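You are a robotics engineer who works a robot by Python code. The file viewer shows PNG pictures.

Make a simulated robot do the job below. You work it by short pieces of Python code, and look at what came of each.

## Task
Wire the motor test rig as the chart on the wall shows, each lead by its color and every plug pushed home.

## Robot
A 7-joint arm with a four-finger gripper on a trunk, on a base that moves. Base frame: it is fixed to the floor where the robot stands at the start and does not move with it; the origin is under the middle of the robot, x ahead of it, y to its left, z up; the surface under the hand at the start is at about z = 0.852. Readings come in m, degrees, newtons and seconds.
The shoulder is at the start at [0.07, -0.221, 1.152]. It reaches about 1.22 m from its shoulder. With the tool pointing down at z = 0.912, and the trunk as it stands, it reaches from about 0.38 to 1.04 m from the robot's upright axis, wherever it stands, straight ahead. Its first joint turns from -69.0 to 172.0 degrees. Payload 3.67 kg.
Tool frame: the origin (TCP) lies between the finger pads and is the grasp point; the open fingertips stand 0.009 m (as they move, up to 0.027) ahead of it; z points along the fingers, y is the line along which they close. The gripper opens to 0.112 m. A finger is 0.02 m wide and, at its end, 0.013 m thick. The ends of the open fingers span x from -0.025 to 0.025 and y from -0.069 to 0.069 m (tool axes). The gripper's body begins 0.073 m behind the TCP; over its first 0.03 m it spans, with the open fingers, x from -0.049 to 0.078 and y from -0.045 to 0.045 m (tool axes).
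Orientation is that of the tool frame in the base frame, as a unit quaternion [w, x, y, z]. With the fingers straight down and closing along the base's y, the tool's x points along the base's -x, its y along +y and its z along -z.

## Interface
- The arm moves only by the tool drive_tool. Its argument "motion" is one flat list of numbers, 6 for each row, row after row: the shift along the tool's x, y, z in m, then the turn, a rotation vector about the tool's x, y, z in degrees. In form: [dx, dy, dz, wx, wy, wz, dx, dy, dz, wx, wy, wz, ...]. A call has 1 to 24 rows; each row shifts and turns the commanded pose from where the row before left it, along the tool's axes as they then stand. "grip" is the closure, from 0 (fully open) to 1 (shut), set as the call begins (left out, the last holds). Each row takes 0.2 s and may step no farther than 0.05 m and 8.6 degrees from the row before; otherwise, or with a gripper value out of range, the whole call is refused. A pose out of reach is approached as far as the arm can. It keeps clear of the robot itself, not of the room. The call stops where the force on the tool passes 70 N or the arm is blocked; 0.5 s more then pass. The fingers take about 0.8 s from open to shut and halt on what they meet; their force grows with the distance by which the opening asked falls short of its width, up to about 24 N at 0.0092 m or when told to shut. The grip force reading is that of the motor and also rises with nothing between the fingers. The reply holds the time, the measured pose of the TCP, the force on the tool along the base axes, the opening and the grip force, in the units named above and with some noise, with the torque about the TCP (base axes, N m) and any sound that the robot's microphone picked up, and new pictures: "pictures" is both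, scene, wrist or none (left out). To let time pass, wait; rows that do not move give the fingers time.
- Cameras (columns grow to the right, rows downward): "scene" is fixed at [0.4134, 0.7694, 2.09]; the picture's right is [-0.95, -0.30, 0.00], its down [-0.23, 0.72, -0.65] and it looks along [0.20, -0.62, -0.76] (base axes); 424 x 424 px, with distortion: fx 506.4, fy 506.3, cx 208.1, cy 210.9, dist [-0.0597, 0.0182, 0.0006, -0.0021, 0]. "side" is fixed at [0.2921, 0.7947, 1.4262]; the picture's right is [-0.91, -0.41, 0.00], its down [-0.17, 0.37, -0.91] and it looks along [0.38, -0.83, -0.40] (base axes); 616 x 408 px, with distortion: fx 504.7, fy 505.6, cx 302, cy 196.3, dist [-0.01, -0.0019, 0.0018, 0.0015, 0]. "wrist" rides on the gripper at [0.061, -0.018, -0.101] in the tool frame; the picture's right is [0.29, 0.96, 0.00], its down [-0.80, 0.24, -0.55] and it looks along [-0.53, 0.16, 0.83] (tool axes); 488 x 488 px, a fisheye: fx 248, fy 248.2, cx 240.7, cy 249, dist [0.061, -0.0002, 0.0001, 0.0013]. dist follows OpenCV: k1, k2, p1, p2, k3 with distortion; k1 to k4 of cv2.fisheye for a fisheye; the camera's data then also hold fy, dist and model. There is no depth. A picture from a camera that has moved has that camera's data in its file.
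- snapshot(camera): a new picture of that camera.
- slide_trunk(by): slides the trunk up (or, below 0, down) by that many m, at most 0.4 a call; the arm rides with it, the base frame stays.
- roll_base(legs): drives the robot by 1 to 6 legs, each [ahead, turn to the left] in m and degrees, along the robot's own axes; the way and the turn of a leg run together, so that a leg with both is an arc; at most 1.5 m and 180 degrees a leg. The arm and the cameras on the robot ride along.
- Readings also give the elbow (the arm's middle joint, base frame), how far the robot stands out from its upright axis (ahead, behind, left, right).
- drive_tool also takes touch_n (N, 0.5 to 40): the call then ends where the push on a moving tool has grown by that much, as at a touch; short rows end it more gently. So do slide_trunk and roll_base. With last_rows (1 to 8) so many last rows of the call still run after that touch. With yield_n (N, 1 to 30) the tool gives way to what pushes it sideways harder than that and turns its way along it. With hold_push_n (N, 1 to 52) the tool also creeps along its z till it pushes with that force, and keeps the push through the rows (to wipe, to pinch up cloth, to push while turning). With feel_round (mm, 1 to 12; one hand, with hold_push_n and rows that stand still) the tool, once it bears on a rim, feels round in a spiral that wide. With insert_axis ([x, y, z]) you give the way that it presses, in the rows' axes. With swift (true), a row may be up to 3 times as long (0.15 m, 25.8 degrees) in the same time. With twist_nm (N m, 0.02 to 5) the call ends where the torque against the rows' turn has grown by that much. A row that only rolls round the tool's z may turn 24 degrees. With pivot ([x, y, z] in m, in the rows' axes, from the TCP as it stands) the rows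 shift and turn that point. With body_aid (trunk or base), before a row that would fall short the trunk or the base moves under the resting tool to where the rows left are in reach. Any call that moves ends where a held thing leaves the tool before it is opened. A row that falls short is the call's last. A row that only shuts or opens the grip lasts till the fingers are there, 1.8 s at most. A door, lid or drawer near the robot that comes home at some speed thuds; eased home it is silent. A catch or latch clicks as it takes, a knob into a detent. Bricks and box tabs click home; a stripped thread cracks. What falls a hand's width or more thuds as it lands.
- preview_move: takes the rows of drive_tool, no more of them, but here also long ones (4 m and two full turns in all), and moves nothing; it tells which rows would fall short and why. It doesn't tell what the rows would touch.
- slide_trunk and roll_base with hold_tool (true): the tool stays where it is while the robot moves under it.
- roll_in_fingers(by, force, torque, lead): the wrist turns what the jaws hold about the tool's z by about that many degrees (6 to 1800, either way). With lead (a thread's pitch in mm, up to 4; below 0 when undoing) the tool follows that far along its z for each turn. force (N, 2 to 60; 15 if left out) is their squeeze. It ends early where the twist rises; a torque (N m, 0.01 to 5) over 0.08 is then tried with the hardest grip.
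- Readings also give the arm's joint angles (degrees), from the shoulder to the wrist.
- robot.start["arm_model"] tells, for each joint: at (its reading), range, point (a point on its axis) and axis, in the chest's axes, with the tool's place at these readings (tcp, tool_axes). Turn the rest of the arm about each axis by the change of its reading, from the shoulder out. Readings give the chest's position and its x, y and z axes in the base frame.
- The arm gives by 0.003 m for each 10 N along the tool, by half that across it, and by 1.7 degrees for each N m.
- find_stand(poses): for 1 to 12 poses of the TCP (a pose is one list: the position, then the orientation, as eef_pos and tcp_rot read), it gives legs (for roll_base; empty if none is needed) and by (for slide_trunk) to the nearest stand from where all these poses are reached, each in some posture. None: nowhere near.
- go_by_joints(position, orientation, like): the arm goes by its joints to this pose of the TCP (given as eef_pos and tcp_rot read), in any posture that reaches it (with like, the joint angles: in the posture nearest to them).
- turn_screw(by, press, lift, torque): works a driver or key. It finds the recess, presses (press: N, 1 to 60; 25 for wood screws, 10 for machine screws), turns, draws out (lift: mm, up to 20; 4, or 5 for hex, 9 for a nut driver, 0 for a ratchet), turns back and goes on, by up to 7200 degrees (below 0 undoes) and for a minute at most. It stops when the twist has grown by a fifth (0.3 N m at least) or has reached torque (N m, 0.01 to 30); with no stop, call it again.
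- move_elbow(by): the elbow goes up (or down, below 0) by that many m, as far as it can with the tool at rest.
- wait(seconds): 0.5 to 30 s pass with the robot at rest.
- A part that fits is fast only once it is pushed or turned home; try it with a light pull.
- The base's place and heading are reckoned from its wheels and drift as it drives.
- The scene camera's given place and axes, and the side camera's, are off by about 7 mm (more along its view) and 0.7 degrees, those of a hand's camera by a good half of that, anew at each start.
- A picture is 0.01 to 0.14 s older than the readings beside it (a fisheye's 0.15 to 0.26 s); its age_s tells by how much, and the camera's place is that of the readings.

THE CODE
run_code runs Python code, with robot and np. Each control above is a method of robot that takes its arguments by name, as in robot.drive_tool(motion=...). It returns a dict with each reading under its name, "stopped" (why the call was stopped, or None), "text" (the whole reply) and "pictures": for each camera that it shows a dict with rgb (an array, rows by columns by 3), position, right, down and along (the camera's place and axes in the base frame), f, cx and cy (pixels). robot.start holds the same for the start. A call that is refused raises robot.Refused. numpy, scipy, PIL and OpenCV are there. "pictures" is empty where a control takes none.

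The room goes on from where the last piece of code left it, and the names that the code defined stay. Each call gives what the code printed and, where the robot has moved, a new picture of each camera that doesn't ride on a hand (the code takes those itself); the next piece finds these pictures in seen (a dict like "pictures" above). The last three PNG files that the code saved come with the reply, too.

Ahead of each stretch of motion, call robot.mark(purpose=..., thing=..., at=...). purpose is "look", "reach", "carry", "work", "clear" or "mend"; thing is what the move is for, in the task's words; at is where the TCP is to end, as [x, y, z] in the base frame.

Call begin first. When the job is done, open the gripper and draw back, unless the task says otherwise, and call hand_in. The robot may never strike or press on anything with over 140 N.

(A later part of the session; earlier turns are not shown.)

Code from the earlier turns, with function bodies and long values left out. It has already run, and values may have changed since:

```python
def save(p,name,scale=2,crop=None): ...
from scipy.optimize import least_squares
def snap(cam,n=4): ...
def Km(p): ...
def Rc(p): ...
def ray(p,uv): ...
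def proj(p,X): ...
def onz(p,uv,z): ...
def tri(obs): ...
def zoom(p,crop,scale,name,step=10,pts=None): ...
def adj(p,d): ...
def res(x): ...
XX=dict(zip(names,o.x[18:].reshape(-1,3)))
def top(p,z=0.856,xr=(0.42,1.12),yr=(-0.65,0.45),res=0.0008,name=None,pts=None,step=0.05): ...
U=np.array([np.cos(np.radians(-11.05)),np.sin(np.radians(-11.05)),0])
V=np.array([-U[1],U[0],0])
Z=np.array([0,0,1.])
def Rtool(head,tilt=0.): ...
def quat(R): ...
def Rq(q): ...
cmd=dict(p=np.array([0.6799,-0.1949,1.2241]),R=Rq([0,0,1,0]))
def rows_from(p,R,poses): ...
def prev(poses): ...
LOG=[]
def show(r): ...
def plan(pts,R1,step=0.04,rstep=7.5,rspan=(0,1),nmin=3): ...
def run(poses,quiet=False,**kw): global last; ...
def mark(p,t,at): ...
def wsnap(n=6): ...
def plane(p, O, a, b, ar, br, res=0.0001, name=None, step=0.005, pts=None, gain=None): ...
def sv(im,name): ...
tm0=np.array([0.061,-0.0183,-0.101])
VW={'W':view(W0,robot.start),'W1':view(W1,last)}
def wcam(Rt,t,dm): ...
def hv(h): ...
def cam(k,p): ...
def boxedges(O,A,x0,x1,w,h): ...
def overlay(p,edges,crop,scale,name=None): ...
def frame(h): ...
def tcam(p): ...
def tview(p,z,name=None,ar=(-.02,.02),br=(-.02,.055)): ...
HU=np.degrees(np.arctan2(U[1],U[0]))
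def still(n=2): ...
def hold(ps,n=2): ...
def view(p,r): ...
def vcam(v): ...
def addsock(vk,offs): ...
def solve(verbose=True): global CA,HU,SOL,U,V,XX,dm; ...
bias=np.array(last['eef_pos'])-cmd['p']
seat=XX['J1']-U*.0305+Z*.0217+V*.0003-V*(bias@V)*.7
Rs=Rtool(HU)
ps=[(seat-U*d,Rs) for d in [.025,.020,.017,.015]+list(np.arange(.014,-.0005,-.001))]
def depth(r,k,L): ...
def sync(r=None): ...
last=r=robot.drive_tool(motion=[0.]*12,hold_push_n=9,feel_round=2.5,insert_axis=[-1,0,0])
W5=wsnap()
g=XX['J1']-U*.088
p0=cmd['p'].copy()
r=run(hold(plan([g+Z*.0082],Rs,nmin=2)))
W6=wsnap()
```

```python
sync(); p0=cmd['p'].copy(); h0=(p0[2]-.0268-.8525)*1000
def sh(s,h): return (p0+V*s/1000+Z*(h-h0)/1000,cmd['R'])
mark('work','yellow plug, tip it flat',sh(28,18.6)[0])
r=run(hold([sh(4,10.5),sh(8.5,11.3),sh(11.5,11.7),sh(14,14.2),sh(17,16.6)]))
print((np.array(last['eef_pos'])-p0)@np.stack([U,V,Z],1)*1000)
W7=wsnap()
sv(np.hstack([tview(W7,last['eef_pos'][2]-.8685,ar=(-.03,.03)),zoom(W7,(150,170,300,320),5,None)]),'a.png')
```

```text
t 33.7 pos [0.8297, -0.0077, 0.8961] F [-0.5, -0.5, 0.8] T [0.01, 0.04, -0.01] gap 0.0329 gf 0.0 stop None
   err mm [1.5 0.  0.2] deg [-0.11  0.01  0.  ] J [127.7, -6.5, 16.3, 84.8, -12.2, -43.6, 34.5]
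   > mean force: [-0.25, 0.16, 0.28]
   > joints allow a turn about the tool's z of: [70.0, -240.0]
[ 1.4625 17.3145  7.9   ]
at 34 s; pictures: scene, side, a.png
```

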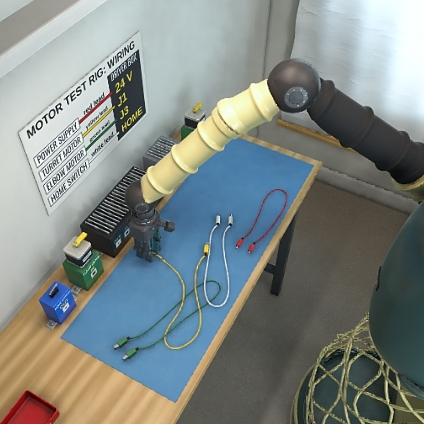

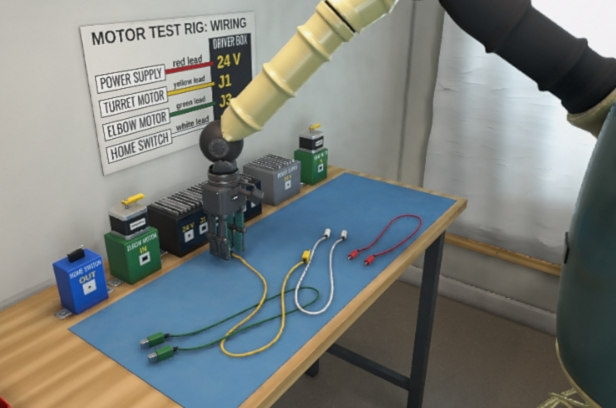

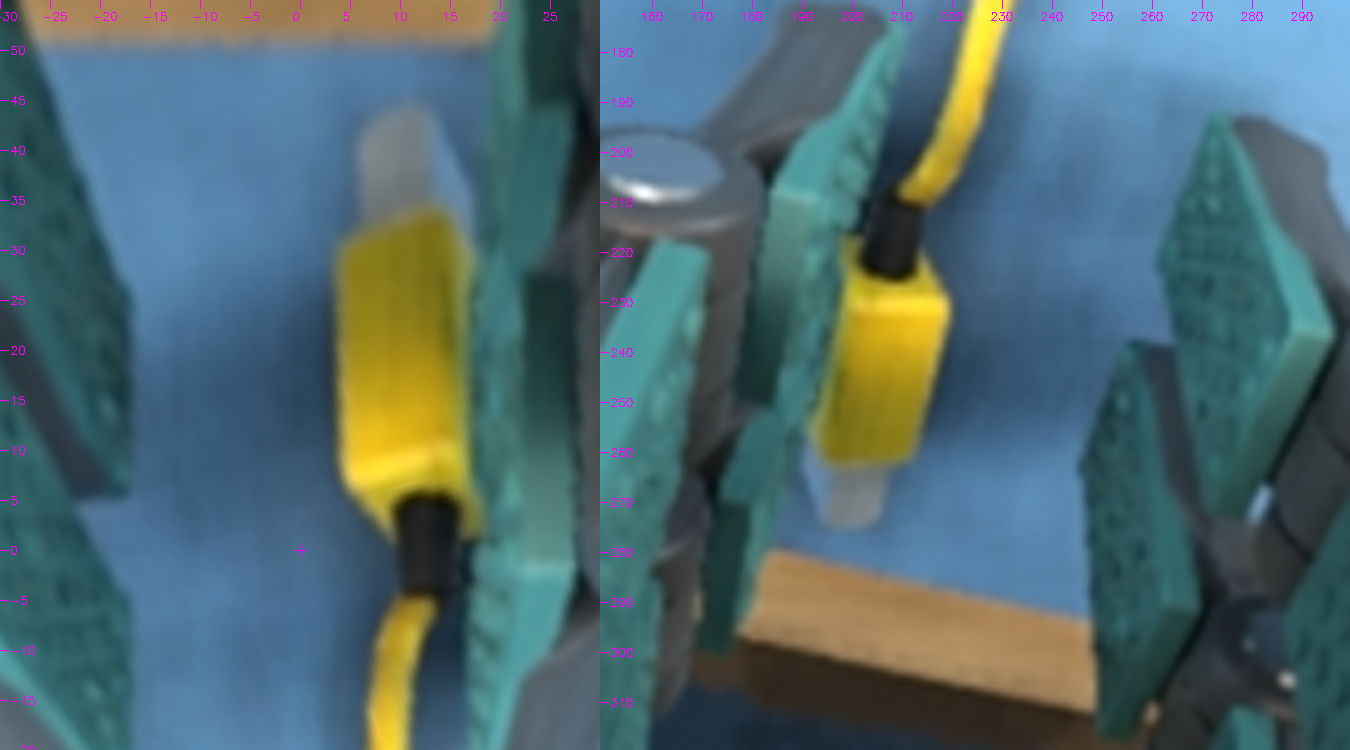

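```python
r=run(hold([sh(20.5,18.2),sh(24.5,18.8),sh(29,18.6)]))
print((np.array(last['eef_pos'])-p0)@np.stack([U,V,Z],1)*1000)
W7=wsnap()
sv(np.hstack([tview(W7,last['eef_pos'][2]-.8655,ar=(-.03,.03)),zoom(W7,(150,170,300,320),5,None)]),'a.png')
```

```text
t 34.8 pos [0.8298, 0.0045, 0.8986] F [-0.2, 0.1, -0.6] T [0.01, -0.01, 0.02] gap 0.0329 gf 0.0 stop None
   err mm [-0.7  0.5  0.7] deg [0. 0. 0.] J [127.5, -7.4, 16.7, 83.8, -11.8, -44.2, 35.0]
   > mean force: [0.21, 0.03, 0.19]
   > joints allow a turn about the tool's z of: [70.0, -240.0]
[-0.8108 29.3012 10.4   ]
at 35 s; pictures: scene, side, a.png
```

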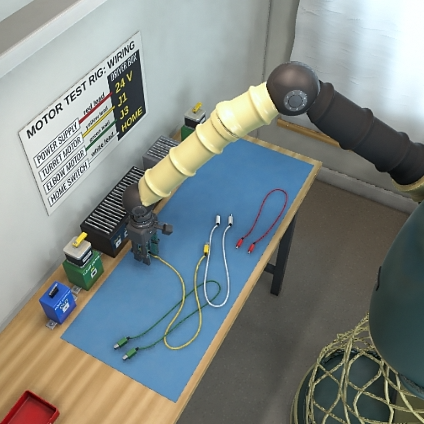

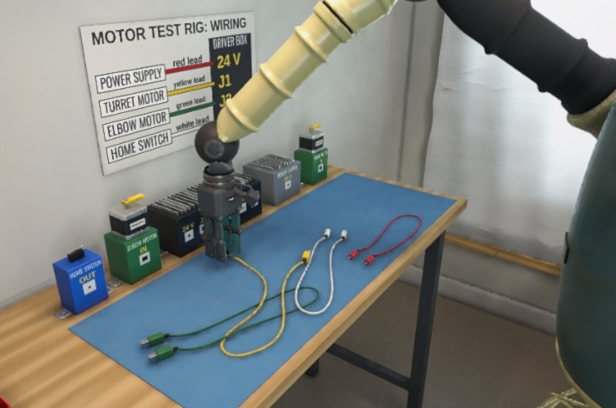

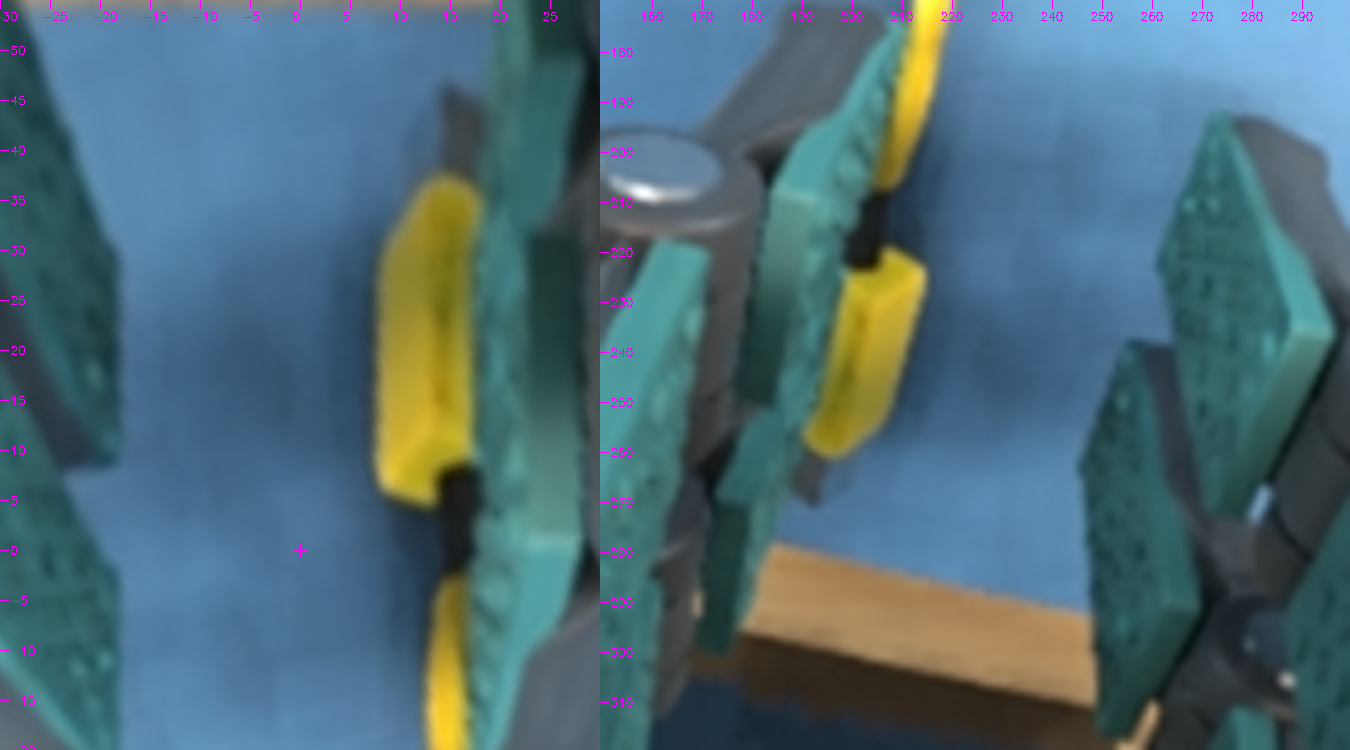

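```python
r=run(hold([sh(32,17.3),sh(34.5,15.6),sh(36,14.0)]))
print((np.array(last['eef_pos'])-p0)@np.stack([U,V,Z],1)*1000)
W7=wsnap()
sv(np.hstack([tview(W7,last['eef_pos'][2]-.8655,ar=(-.03,.03)),zoom(W7,(150,150,300,300),5,None)]),'a.png')
D2=snap('side',10); zoom(D2,(190,215,290,305),10,'b.png')
```

```text
t 35.9 pos [0.8331, 0.012, 0.8924] F [0.1, -0.4, -0.7] T [0.03, 0.03, 0.01] gap 0.0329 gf 0.0 stop None
   err mm [ 1.2  1.1 -0.9] deg [0. 0. 0.] J [126.9, -8.0, 16.8, 83.1, -11.6, -44.3, 35.3]
   > mean force: [0.2, 0.26, 0.24]
   > joints allow a turn about the tool's z of: [70.0, -240.0]
[ 0.9685 37.2996  4.2   ]
at 36 s; pictures: scene, side, a.png, b.png
```

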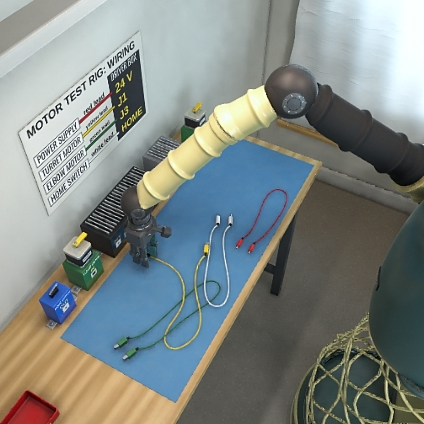

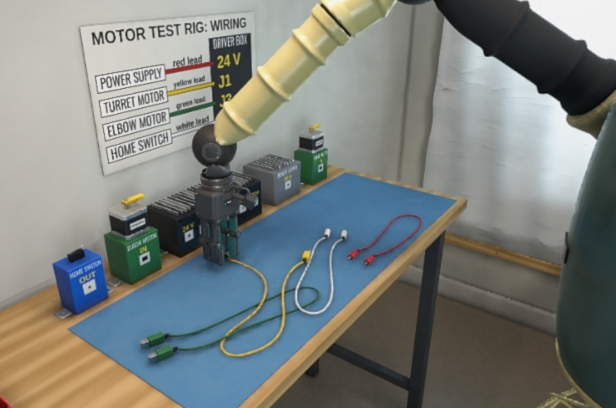

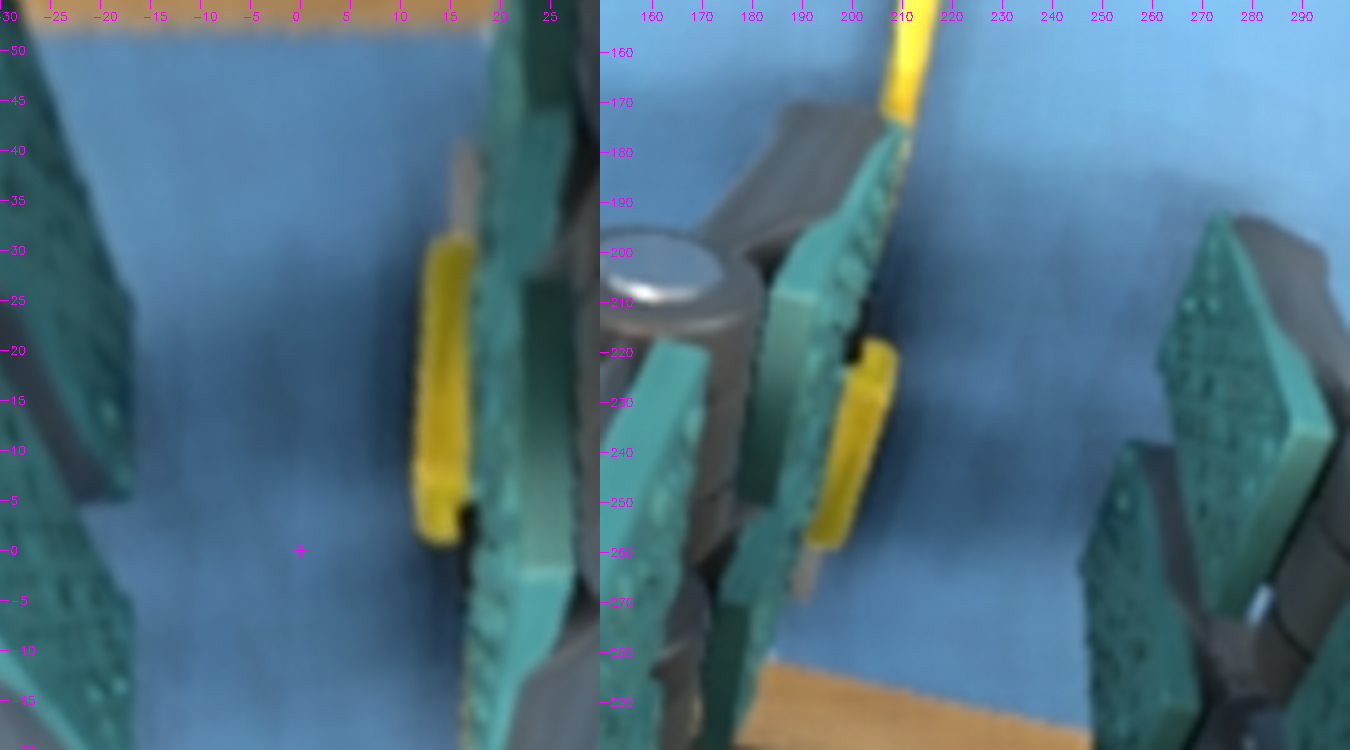

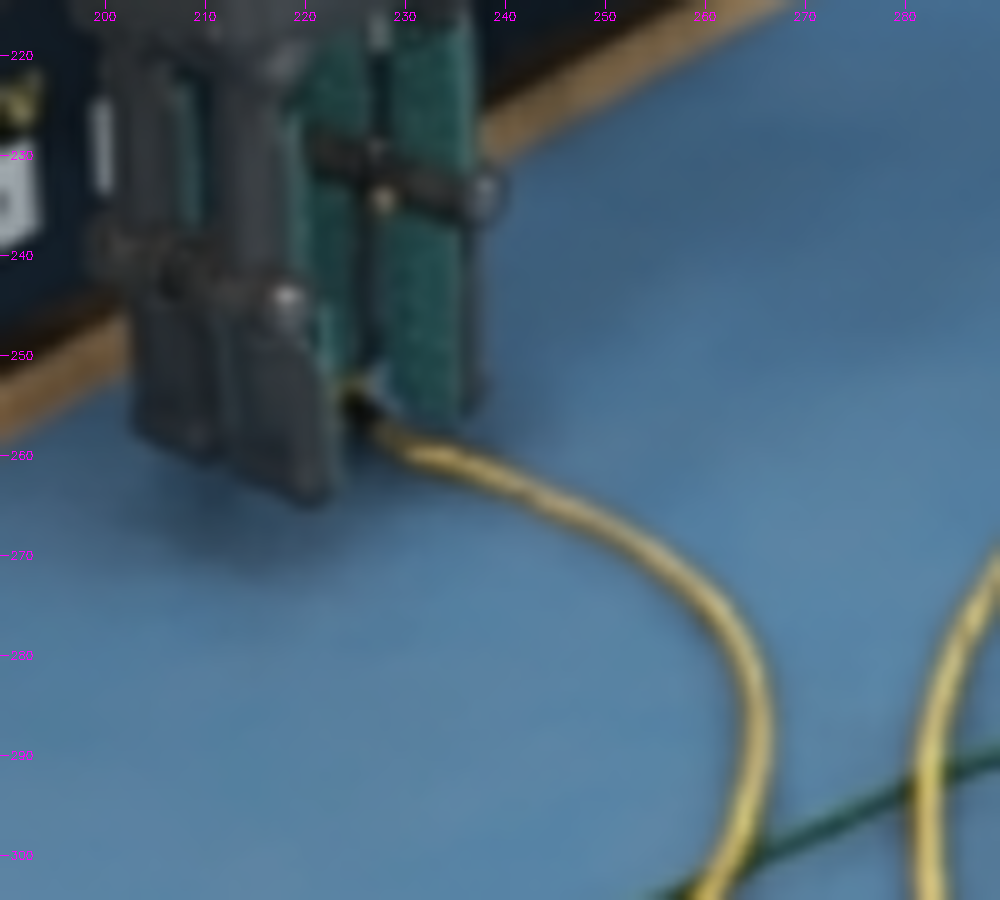

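```python
mark('reach','yellow plug, now flat',sh(16.5,2.5)[0])
r=run(hold([sh(35,17),sh(29,18.5),sh(21,18.5),sh(16.5,17.5)]))
print((np.array(last['eef_pos'])-p0)@np.stack([U,V,Z],1)*1000)
W7=wsnap()
sv(np.hstack([tview(W7,last['eef_pos'][2]-.8655,ar=(-.03,.03)),zoom(W7,(150,150,300,300),5,None)]),'a.png')
```

```text
t 37.2 pos [0.8286, -0.0081, 0.8959] F [-0.7, -0.3, 0.4] T [-0.01, -0.03, 0.0] gap 0.0329 gf 0.0 stop None
   err mm [ 0.5  0.1 -0.9] deg [0. 0. 0.] J [127.8, -6.6, 16.2, 84.9, -11.9, -43.6, 34.4]
   > mean force: [0.1, -0.25, -0.28]
   > joints allow a turn about the tool's z of: [70.0, -240.0]
[ 0.4612 16.7083  7.7   ]
at 37 s; pictures: scene, side, a.png
```

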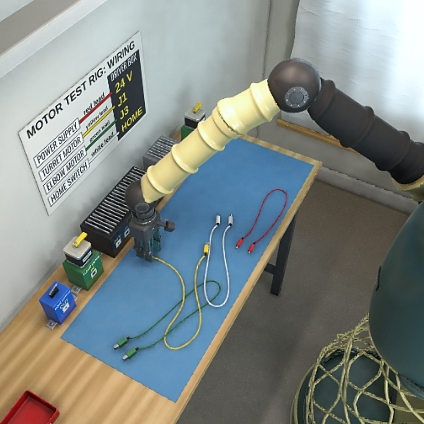

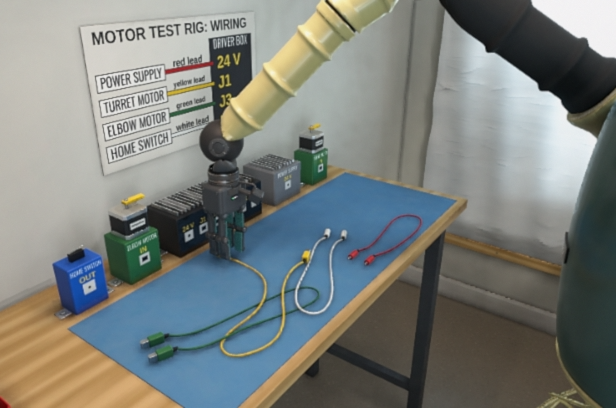

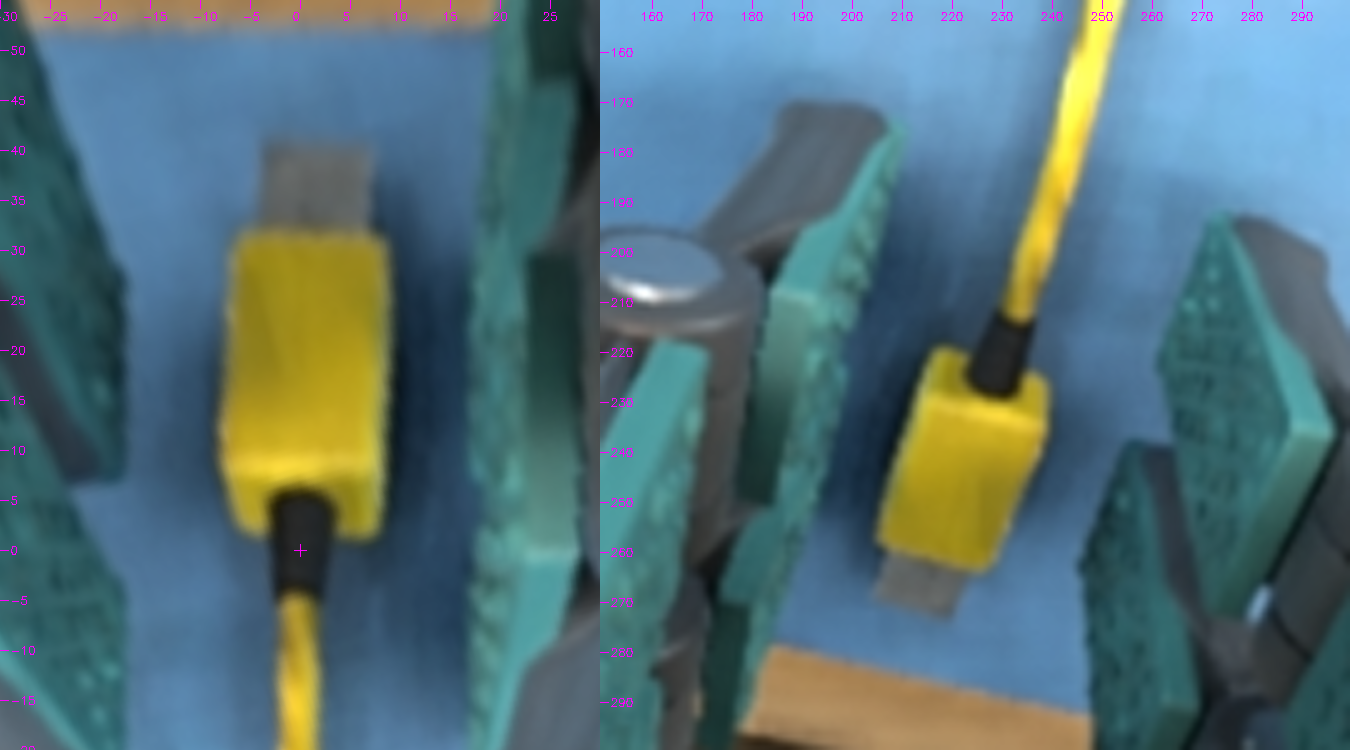

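```python
def rect_pose(a,b,c,zpl,H=13.,hn=8.,zO=None,mat=None,L=26.1,Ln=12.6,r=1.5):
    # a,b,c: nose tip, body front top, body rear bottom as read in the tool plane z=zpl (mm). returns face fwd, face z, pitch (nose up +)
    cx,cz=-(tm0[0]+dm[0])*1000,(tm0[2]+dm[2])*1000; s=[(q-cx)/(zpl-cz) for q in(a,b,c)]
    def res(x):
        O=np.array([x[0]-cx,x[1]-cz]); t=np.radians(x[2]); fw=np.array([np.cos(t),-np.sin(t)]); up=np.array([-np.sin(t),-np.cos(t)])
        A=O+Ln*fw+(hn/2-.3)*up; B=O-r*fw+(H/2-r)*up; Cc=O-(L-r)*fw-(H/2-r)*up
        e=[A[0]-s[0]*A[1],B[0]+r*np.hypot(1,s[1])-s[1]*B[1],Cc[0]-r*np.hypot(1,s[2])-s[2]*Cc[1]]
        if zO is not None: e.append((x[1]-zO)*.7)
        if mat is not None: e.append((max(B[1]+(H-2*r)*np.cos(t)+r,Cc[1]+r,(O+Ln*fw-hn/2*up)[1])+cz-mat)*.7)
        return e
    o=least_squares(res,[30,zO or mat-6,-5]); return o.x.round(2),o.fun.round(2)
print(rect_pose(42.5,31.3,-2,19.7,16,11.7,mat=35.7),rect_pose(40.7,32,1.2,30.4,mat=43.4))
pm=np.array(last['eef_pos']); g=pm+U*.0025-V*.0006; g[2]=.8818; Rg=Rtool(HU-2)
r=run(plan([g],Rg,step=.008))
r=run(still(1),grip=1.0); r=run(still(2))
W8=wsnap(); pg=np.array(last['eef_pos'])
sv(np.hstack([tview(W8,.017,ar=(-.03,.03)),zoom(W8,(150,170,300,320),5,None)]),'a.png')
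```

```text
(array([32.02, 27.61,  0.21]), array([ 0.  , -0.01,  0.01, -0.  ])) (array([31.96, 37.2 , -9.46]), array([ 0.01, -0.04,  0.03, -0.01]))
t 38.3 pos [0.8321, -0.0098, 0.882] F [-0.8, 0.3, 0.1] T [-0.03, -0.03, -0.04] gap 0.0329 gf 0.0 stop None
   err mm [ 1.2 -0.6  0.2] deg [ 0.23 -0.03 -0.  ] J [126.6, -7.7, 15.1, 84.1, -11.2, -42.9, 36.6]
   > joints allow a turn about the tool's z of: [70.0, -240.0]
t 38.9 pos [0.8322, -0.0097, 0.8818] F [0.0, 0.4, 1.1] T [-0.02, -0.02, 0.03] gap 0.0166 gf 24.0 stop None
   err mm [ 1.3 -0.5  0. ] deg [ 0.23 -0.03 -0.  ] J [126.6, -7.6, 15.1, 84.1, -11.2, -42.9, 36.5]
   > mean force: [-0.18, -0.07, 0.41]
   > joints allow a turn about the tool's z of: [70.0, -240.0]
t 39.4 pos [0.8322, -0.0097, 0.8818] F [0.6, -0.7, -0.1] T [-0.01, -0.02, 0.04] gap 0.0166 gf 23.7 stop None
   err mm [ 1.3 -0.5  0. ] deg [ 0.23 -0.03 -0.  ] J [126.6, -7.7, 15.1, 84.1, -11.2, -42.9, 36.6]
   > mean force: [-0.26, 0.22, 0.42]
   > joints allow a turn about the tool's z of: [70.0, -240.0]
at 39 s; pictures: scene, side, a.png
```

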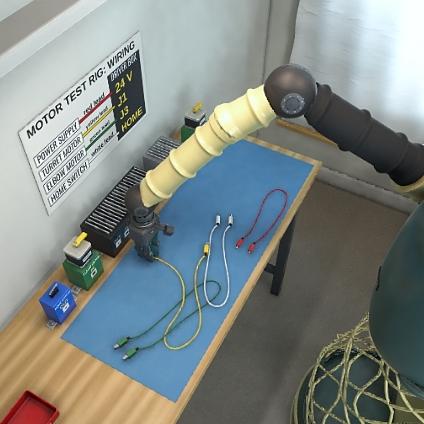

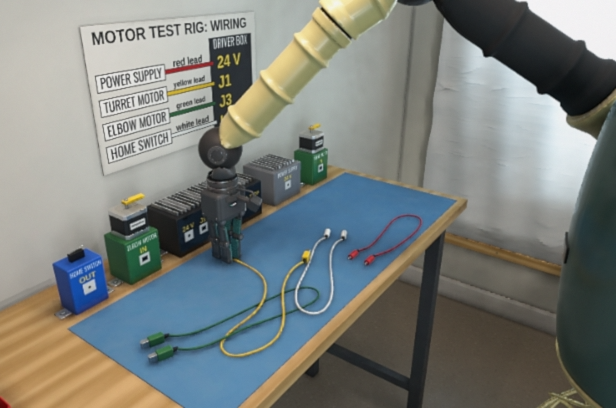

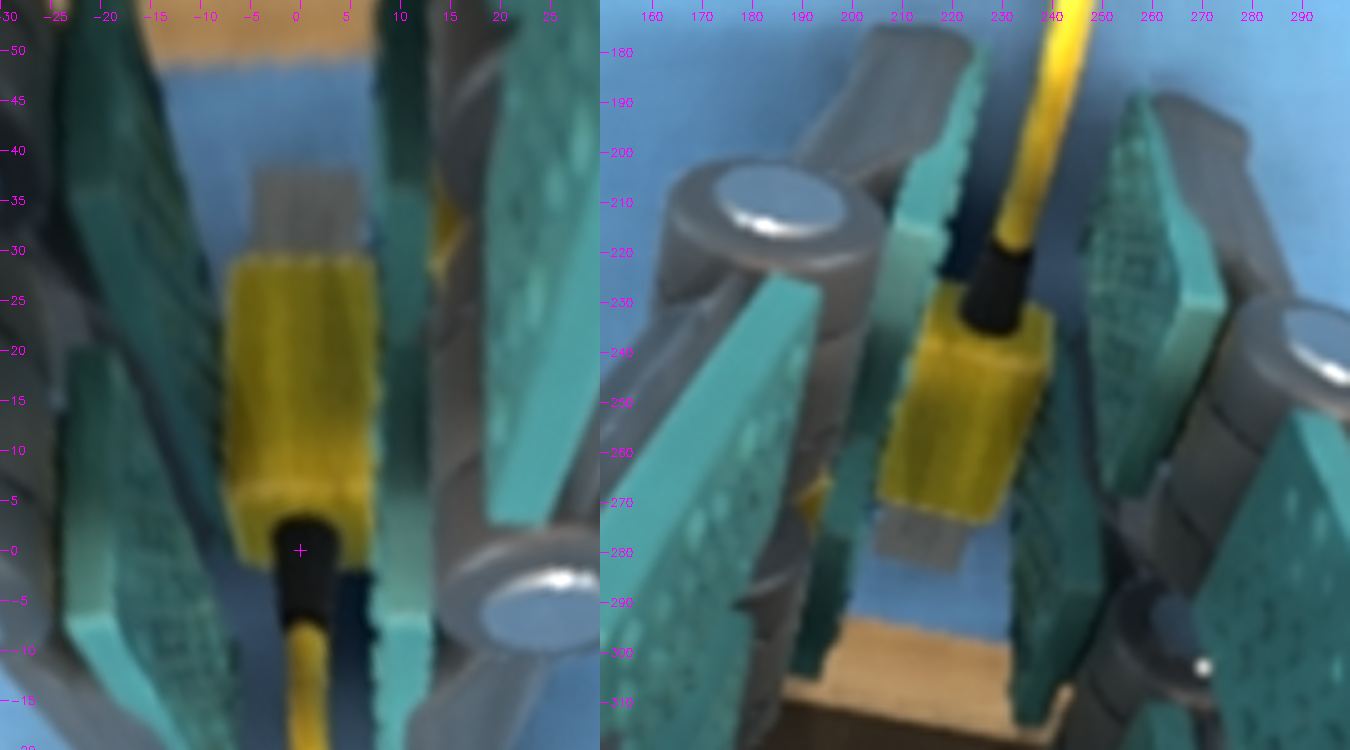

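```python
gp,e=rect_pose(38.0,29.5,-1.7,17,mat=29.3); print(gp,e)
UVZ=lambda: np.stack([U,V,Z],1)
def seat_pose(k,fw,z,pitch,right=0.,yaw=0.):
    R=Rtool(HU-yaw,-pitch); return XX[k]-R@np.array([-fw,-right,z])/1000,R
seat,Rs=seat_pose('J1',*gp,right=.5)
mark('carry','yellow lead into J1',seat)
p0=cmd['p'].copy()
r=run(hold(plan([p0+Z*.016+U*.003,seat-U*.030-Z*.001,seat-U*.020],Rs,step=.015,rspan=(.1,.9))))
W9=wsnap(); VW['W9']=view(W9,last); c9=vcam(VW['W9'])
sv(np.hstack([tview(W9,.017,ar=(-.02,.02),br=(-.02,.06)),np.vstack([plane(c9,XX[k],-V,Z,(-.02,.02),(-.02,.02)) for k in('J1','J3')]),np.vstack([plane(c9,XX[k],-V,Z,(-.02,.02),(-.02,.02)) for k in('HOME','elbow')])]),'a.png')
```

```text
[28.98 23.1  -9.32] [ 0.   -0.01  0.01 -0.  ]
t 40.9 pos [0.8592, -0.0302, 0.9135] F [-0.5, 0.5, -0.3] T [0.03, -0.01, -0.01] gap 0.0166 gf 23.8 stop None
   err mm [0.2 0.1 0.5] deg [-0.12 -0.   -0.09] J [130.1, -8.9, 12.4, 86.1, -13.7, -36.0, 36.2]
   > mean force: [0.34, -0.18, -0.09]
   > joints allow a turn about the tool's z of: [60.0, -240.0]
at 41 s; pictures: scene, side, a.png
```

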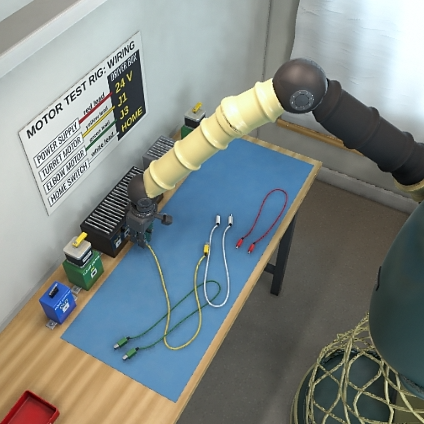

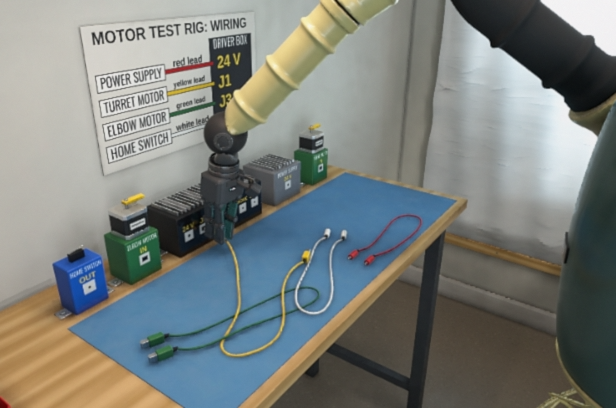

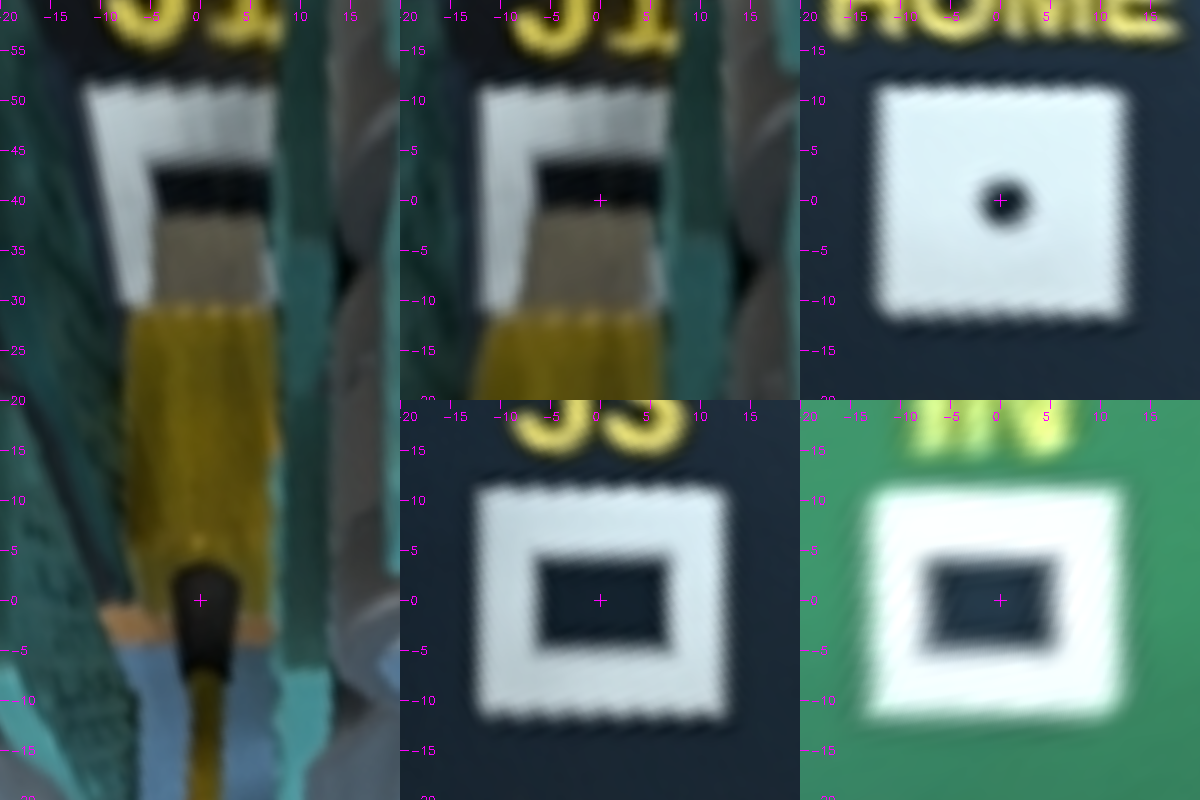

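```python
gp2,e=rect_pose(38.7,29.7,-1.7,17,zO=22.7); print(gp2,e)
seat,Rs=seat_pose('J1',*gp2,right=.6); seat=seat-V*.0002-Z*.0005
def runi(poses,**kw):
    # like run, but keeps the commanded line after a stop by touch
    global last
    pa,Ra=cmd['p'].copy(),cmd['R'].copy()
    last=r=robot.drive_tool(motion=rows_from(pa,Ra,poses),**kw); LOG.append(r)
    cmd['p'],cmd['R']=np.array(poses[-1][0]),poses[-1][1]
    if r['stopped']:
        m=np.array(r['eef_pos']); d=poses[-1][0]-poses[-2][0] if len(poses)>1 else poses[-1][0]-pa; d=d/np.linalg.norm(d); cmd['p']=cmd['p']+d*((m-cmd['p'])@d)
    show(r); print('   vs seat uvz mm',((np.array(r['eef_pos'])-seat)@UVZ()*1000).round(1),'F uvz',(np.array(r['ft_force'])@UVZ()).round(1)); return r
mark('work','yellow plug into J1',seat)
r=runi([(seat-U*d,Rs) for d in [.017,.015,.0135,.012,.0105,.009,.0075,.006,.0045,.003,.0015,0,-.0015]],touch_n=9)
W5=wsnap(); sv(np.hstack([tview(W5,.017),zoom(W5,(150,190,300,340),5,None)]),'a.png')
```

```text
[29.07 22.71 -7.75] [-0.01  0.04 -0.03  0.01]
t 43.6 pos [0.873, -0.0331, 0.9135] F [-1.7, 0.5, 0.6] T [0.03, 0.09, 0.04] gap 0.0161 gf 23.9 stop stopped in row 11: the force on the tool changed by as much as was asked; the commanded pose now lies on the row's line, as far along as the tool got
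   err mm [0.  0.1 0.6] deg [-0.02  0.26  0.04] J [128.4, -7.9, 12.7, 82.7, -13.3, -39.4, 34.8]
   > joints allow a turn about the tool's z of: [70.0, -240.0]
   > stopped in row 11: the force on the tool changed by as much as was asked; the commanded pose now lies on the row's line, as far along as the tool got
   vs seat uvz mm [-6.2  0.1  0.6] F uvz [-1.8  0.2  0.6]
at 44 s; pictures: scene, side, a.png
```

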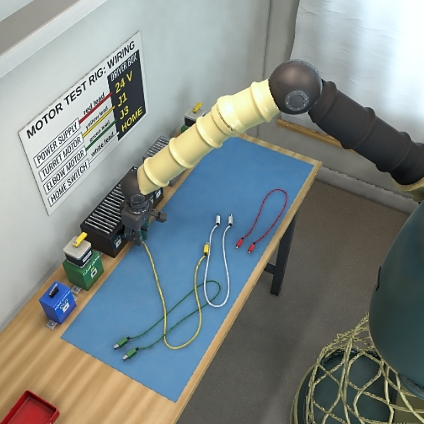

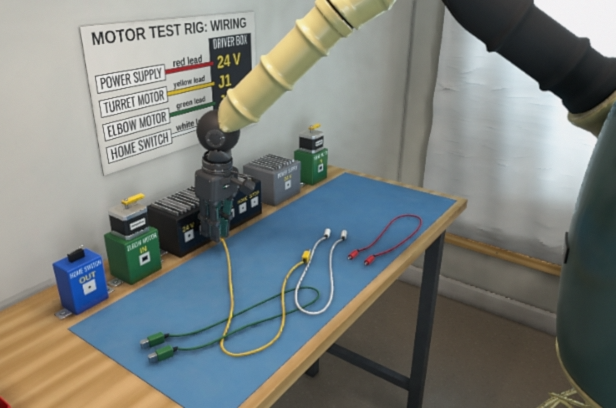

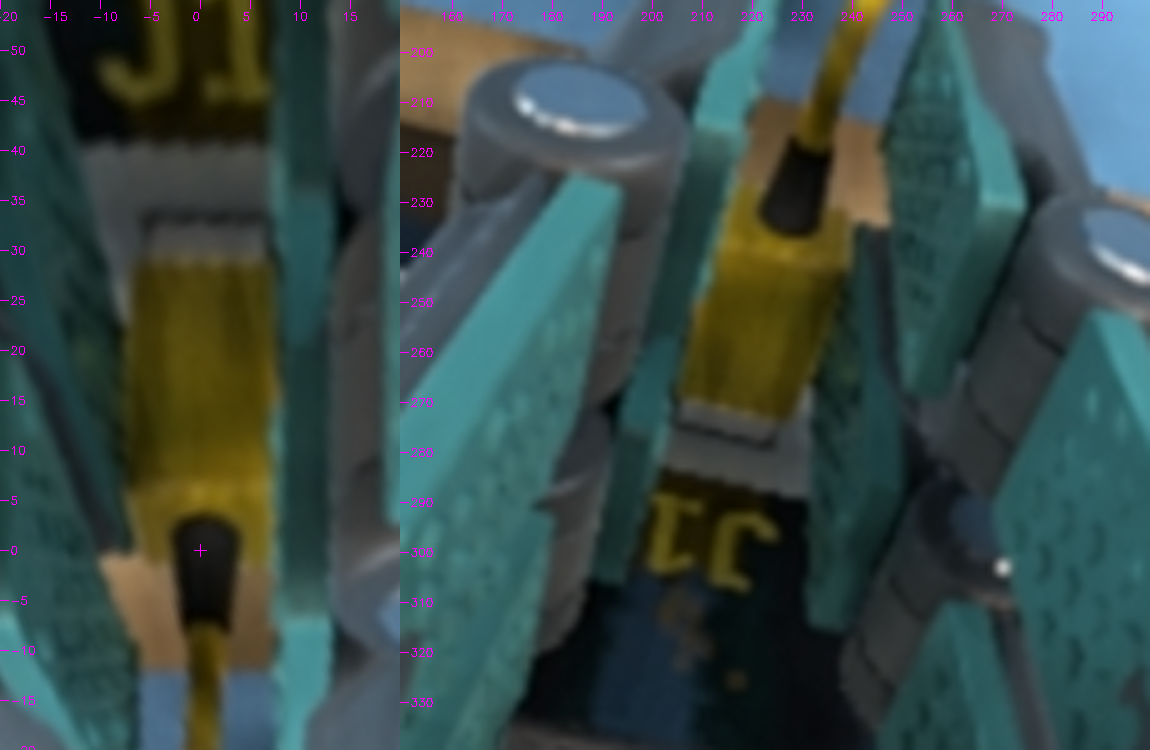

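```python
r=runi([(seat-U*d,Rs) for d in [.005,.004,.003,.002,.001,0,-.001,-.002,-.003,-.004]],touch_n=22)
W5=wsnap(); sv(np.hstack([tview(W5,.017),zoom(W5,(150,190,300,340),5,None)]),'a.png')
```

```text
t 45.9 pos [0.8788, -0.0326, 0.9137] F [-17.3, 0.9, 0.5] T [0.03, 0.38, -0.05] gap 0.0161 gf 24.5 stop None
   err mm [-4.1  2.6  0.8] deg [-0.18  0.97 -0.09] J [127.6, -7.7, 12.7, 81.2, -13.1, -41.0, 34.4]
   > joints allow a turn about the tool's z of: [70.0, -240.0]
   > heard: snap
   vs seat uvz mm [-0.6  1.7  0.8] F uvz [-17.1  -2.5   0.5]
at 46 s; pictures: scene, side, a.png
```

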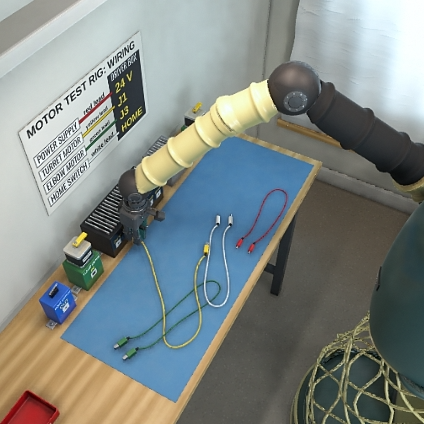

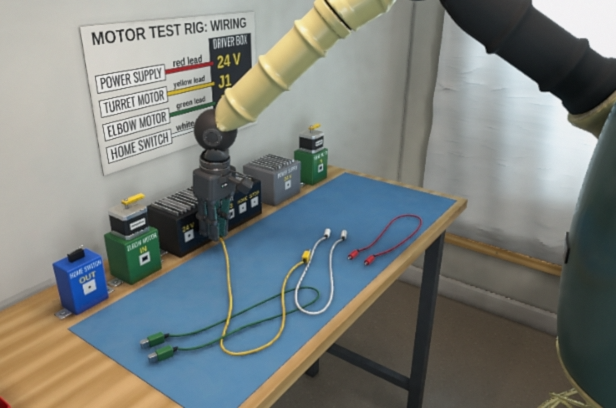

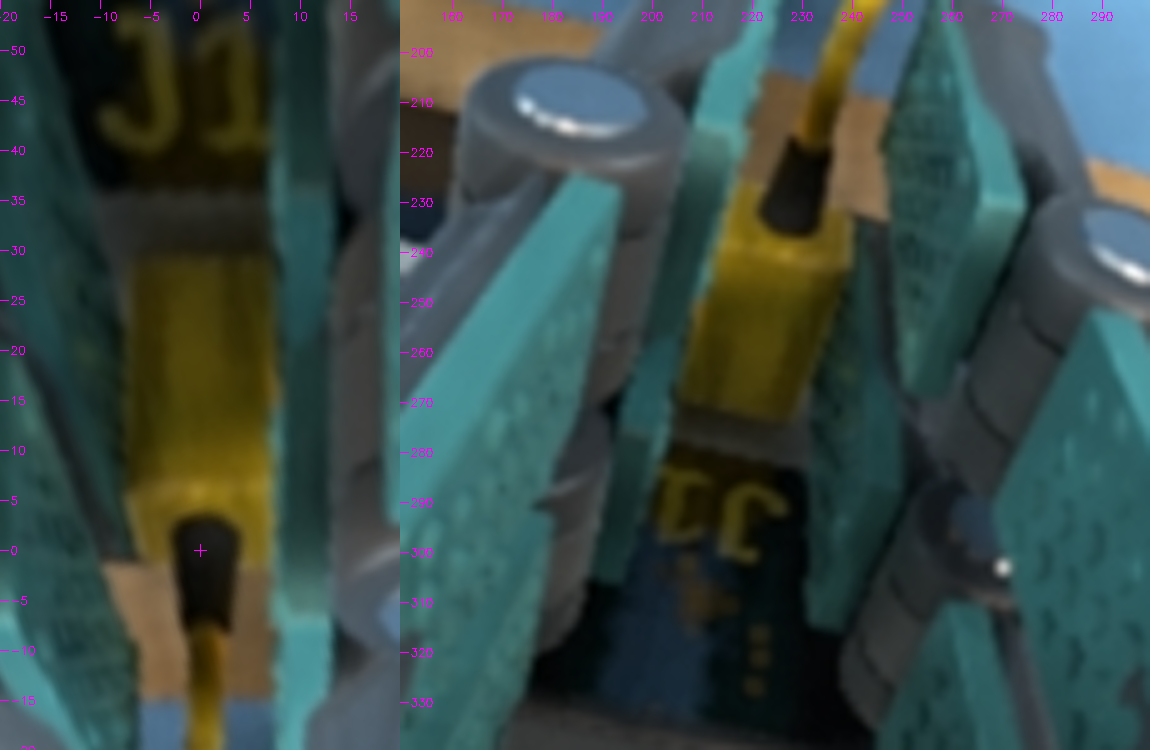

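```python
r=runi(hold([(seat+U*.001,Rs),(seat-U*.0012,Rs),(seat-U*.0022,Rs)]))
W5=wsnap(); sv(np.hstack([tview(W5,.017),zoom(W5,(150,190,300,340),5,None)]),'a.png')
```

```text
t 47.0 pos [0.8771, -0.0328, 0.9136] F [3.6, -1.3, -0.6] T [-0.02, 0.08, -0.02] gap 0.0161 gf 23.9 stop None
   err mm [0.2 1.2 0.7] deg [-0.28 -0.06 -0.08] J [128.2, -8.1, 12.4, 82.2, -13.3, -39.4, 34.8]
   > mean force: [2.9, -0.64, -0.29]
   > joints allow a turn about the tool's z of: [70.0, -240.0]
   vs seat uvz mm [-2.2  1.2  0.7] F uvz [ 3.8 -0.6 -0.6]
at 47 s; pictures: scene, side, a.png
```

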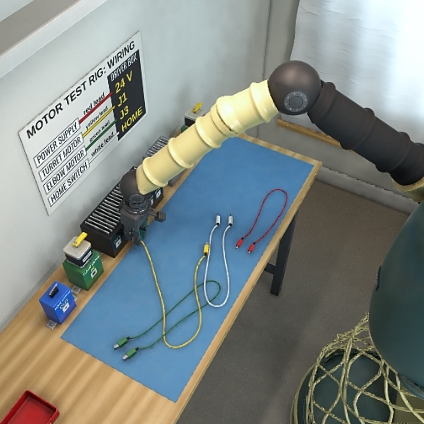

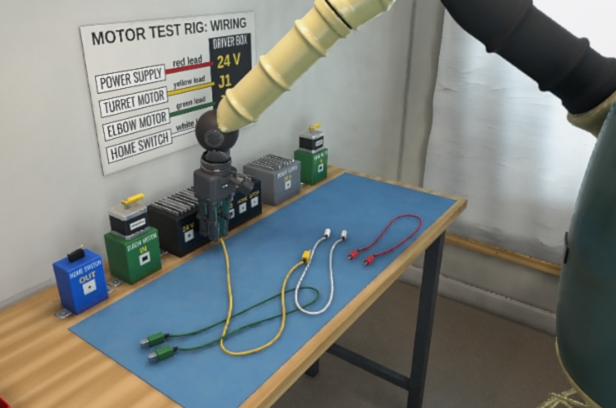

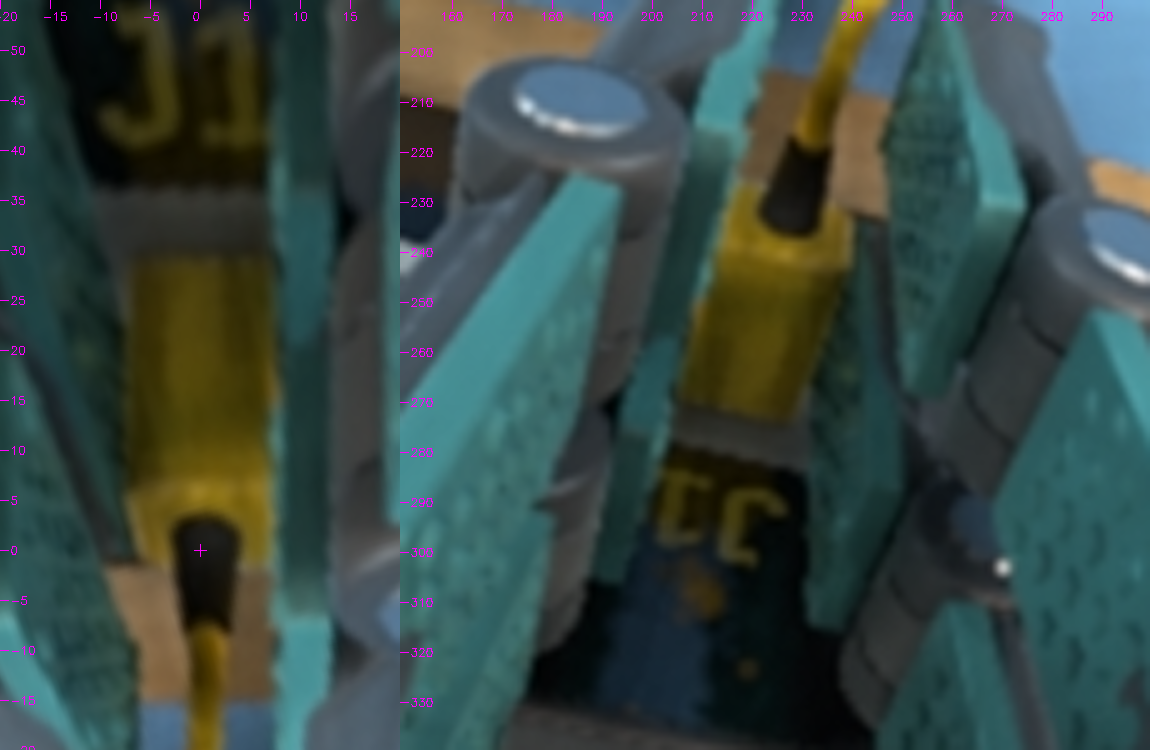

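```python
def plugline(k,Lt=.0126):
    d=XX[k+'_tip']-XX[k+'_back']; h=np.degrees(np.arctan2(d[1],d[0])); return XX[k+'_back']+hv(h)*.0305,h
face,h=plugline('G2'); f=hv(h); l=np.cross(Z,f); g=face-f*.030+l*.004; g[2]=.918; print(face,h)
mark('clear','yellow plug in J1',cmd['p']+Z*.04-U*.01)
r=run(still(1),grip=0.70,quiet=True)
mark('reach','green lead, first plug',g)
p0=cmd['p'].copy()
r=run(hold(plan([p0+Z*.035-U*.008,p0+Z*.06-U*.05+V*.06,g+Z*.04-V*.04,g],Rtool(h),rspan=(.15,.9))))
WG=wsnap(); VW['WG']=view(WG,last)
sv(np.hstack([tview(WG,last['eef_pos'][2]-.8685,ar=(-.03,.03)),zoom(WG,(120,130,307,317),4,None)[np.r_[0:748,747,747]]]),'a.png')
D2=snap('side',10); zoom(D2,(165,190,285,290),9,'b.png')
```

```text
[0.7649 0.3052 0.8608] 57.15037293463661
t 51.5 pos [0.7442, 0.2838, 0.9172] F [0.5, 0.0, 0.1] T [0.0, 0.0, -0.06] gap 0.0333 gf 0.0 stop None
   err mm [-1.1  1.6 -0.8] deg [-0.41  0.04 -0.18] J [121.3, -16.3, 41.9, 73.8, -34.3, -56.0, 0.4]
   > mean force: [0.39, 0.29, -0.18]
   > joints allow a turn about the tool's z of: [40.0, -190.0]
at 52 s; pictures: scene, side, a.png, b.png
```

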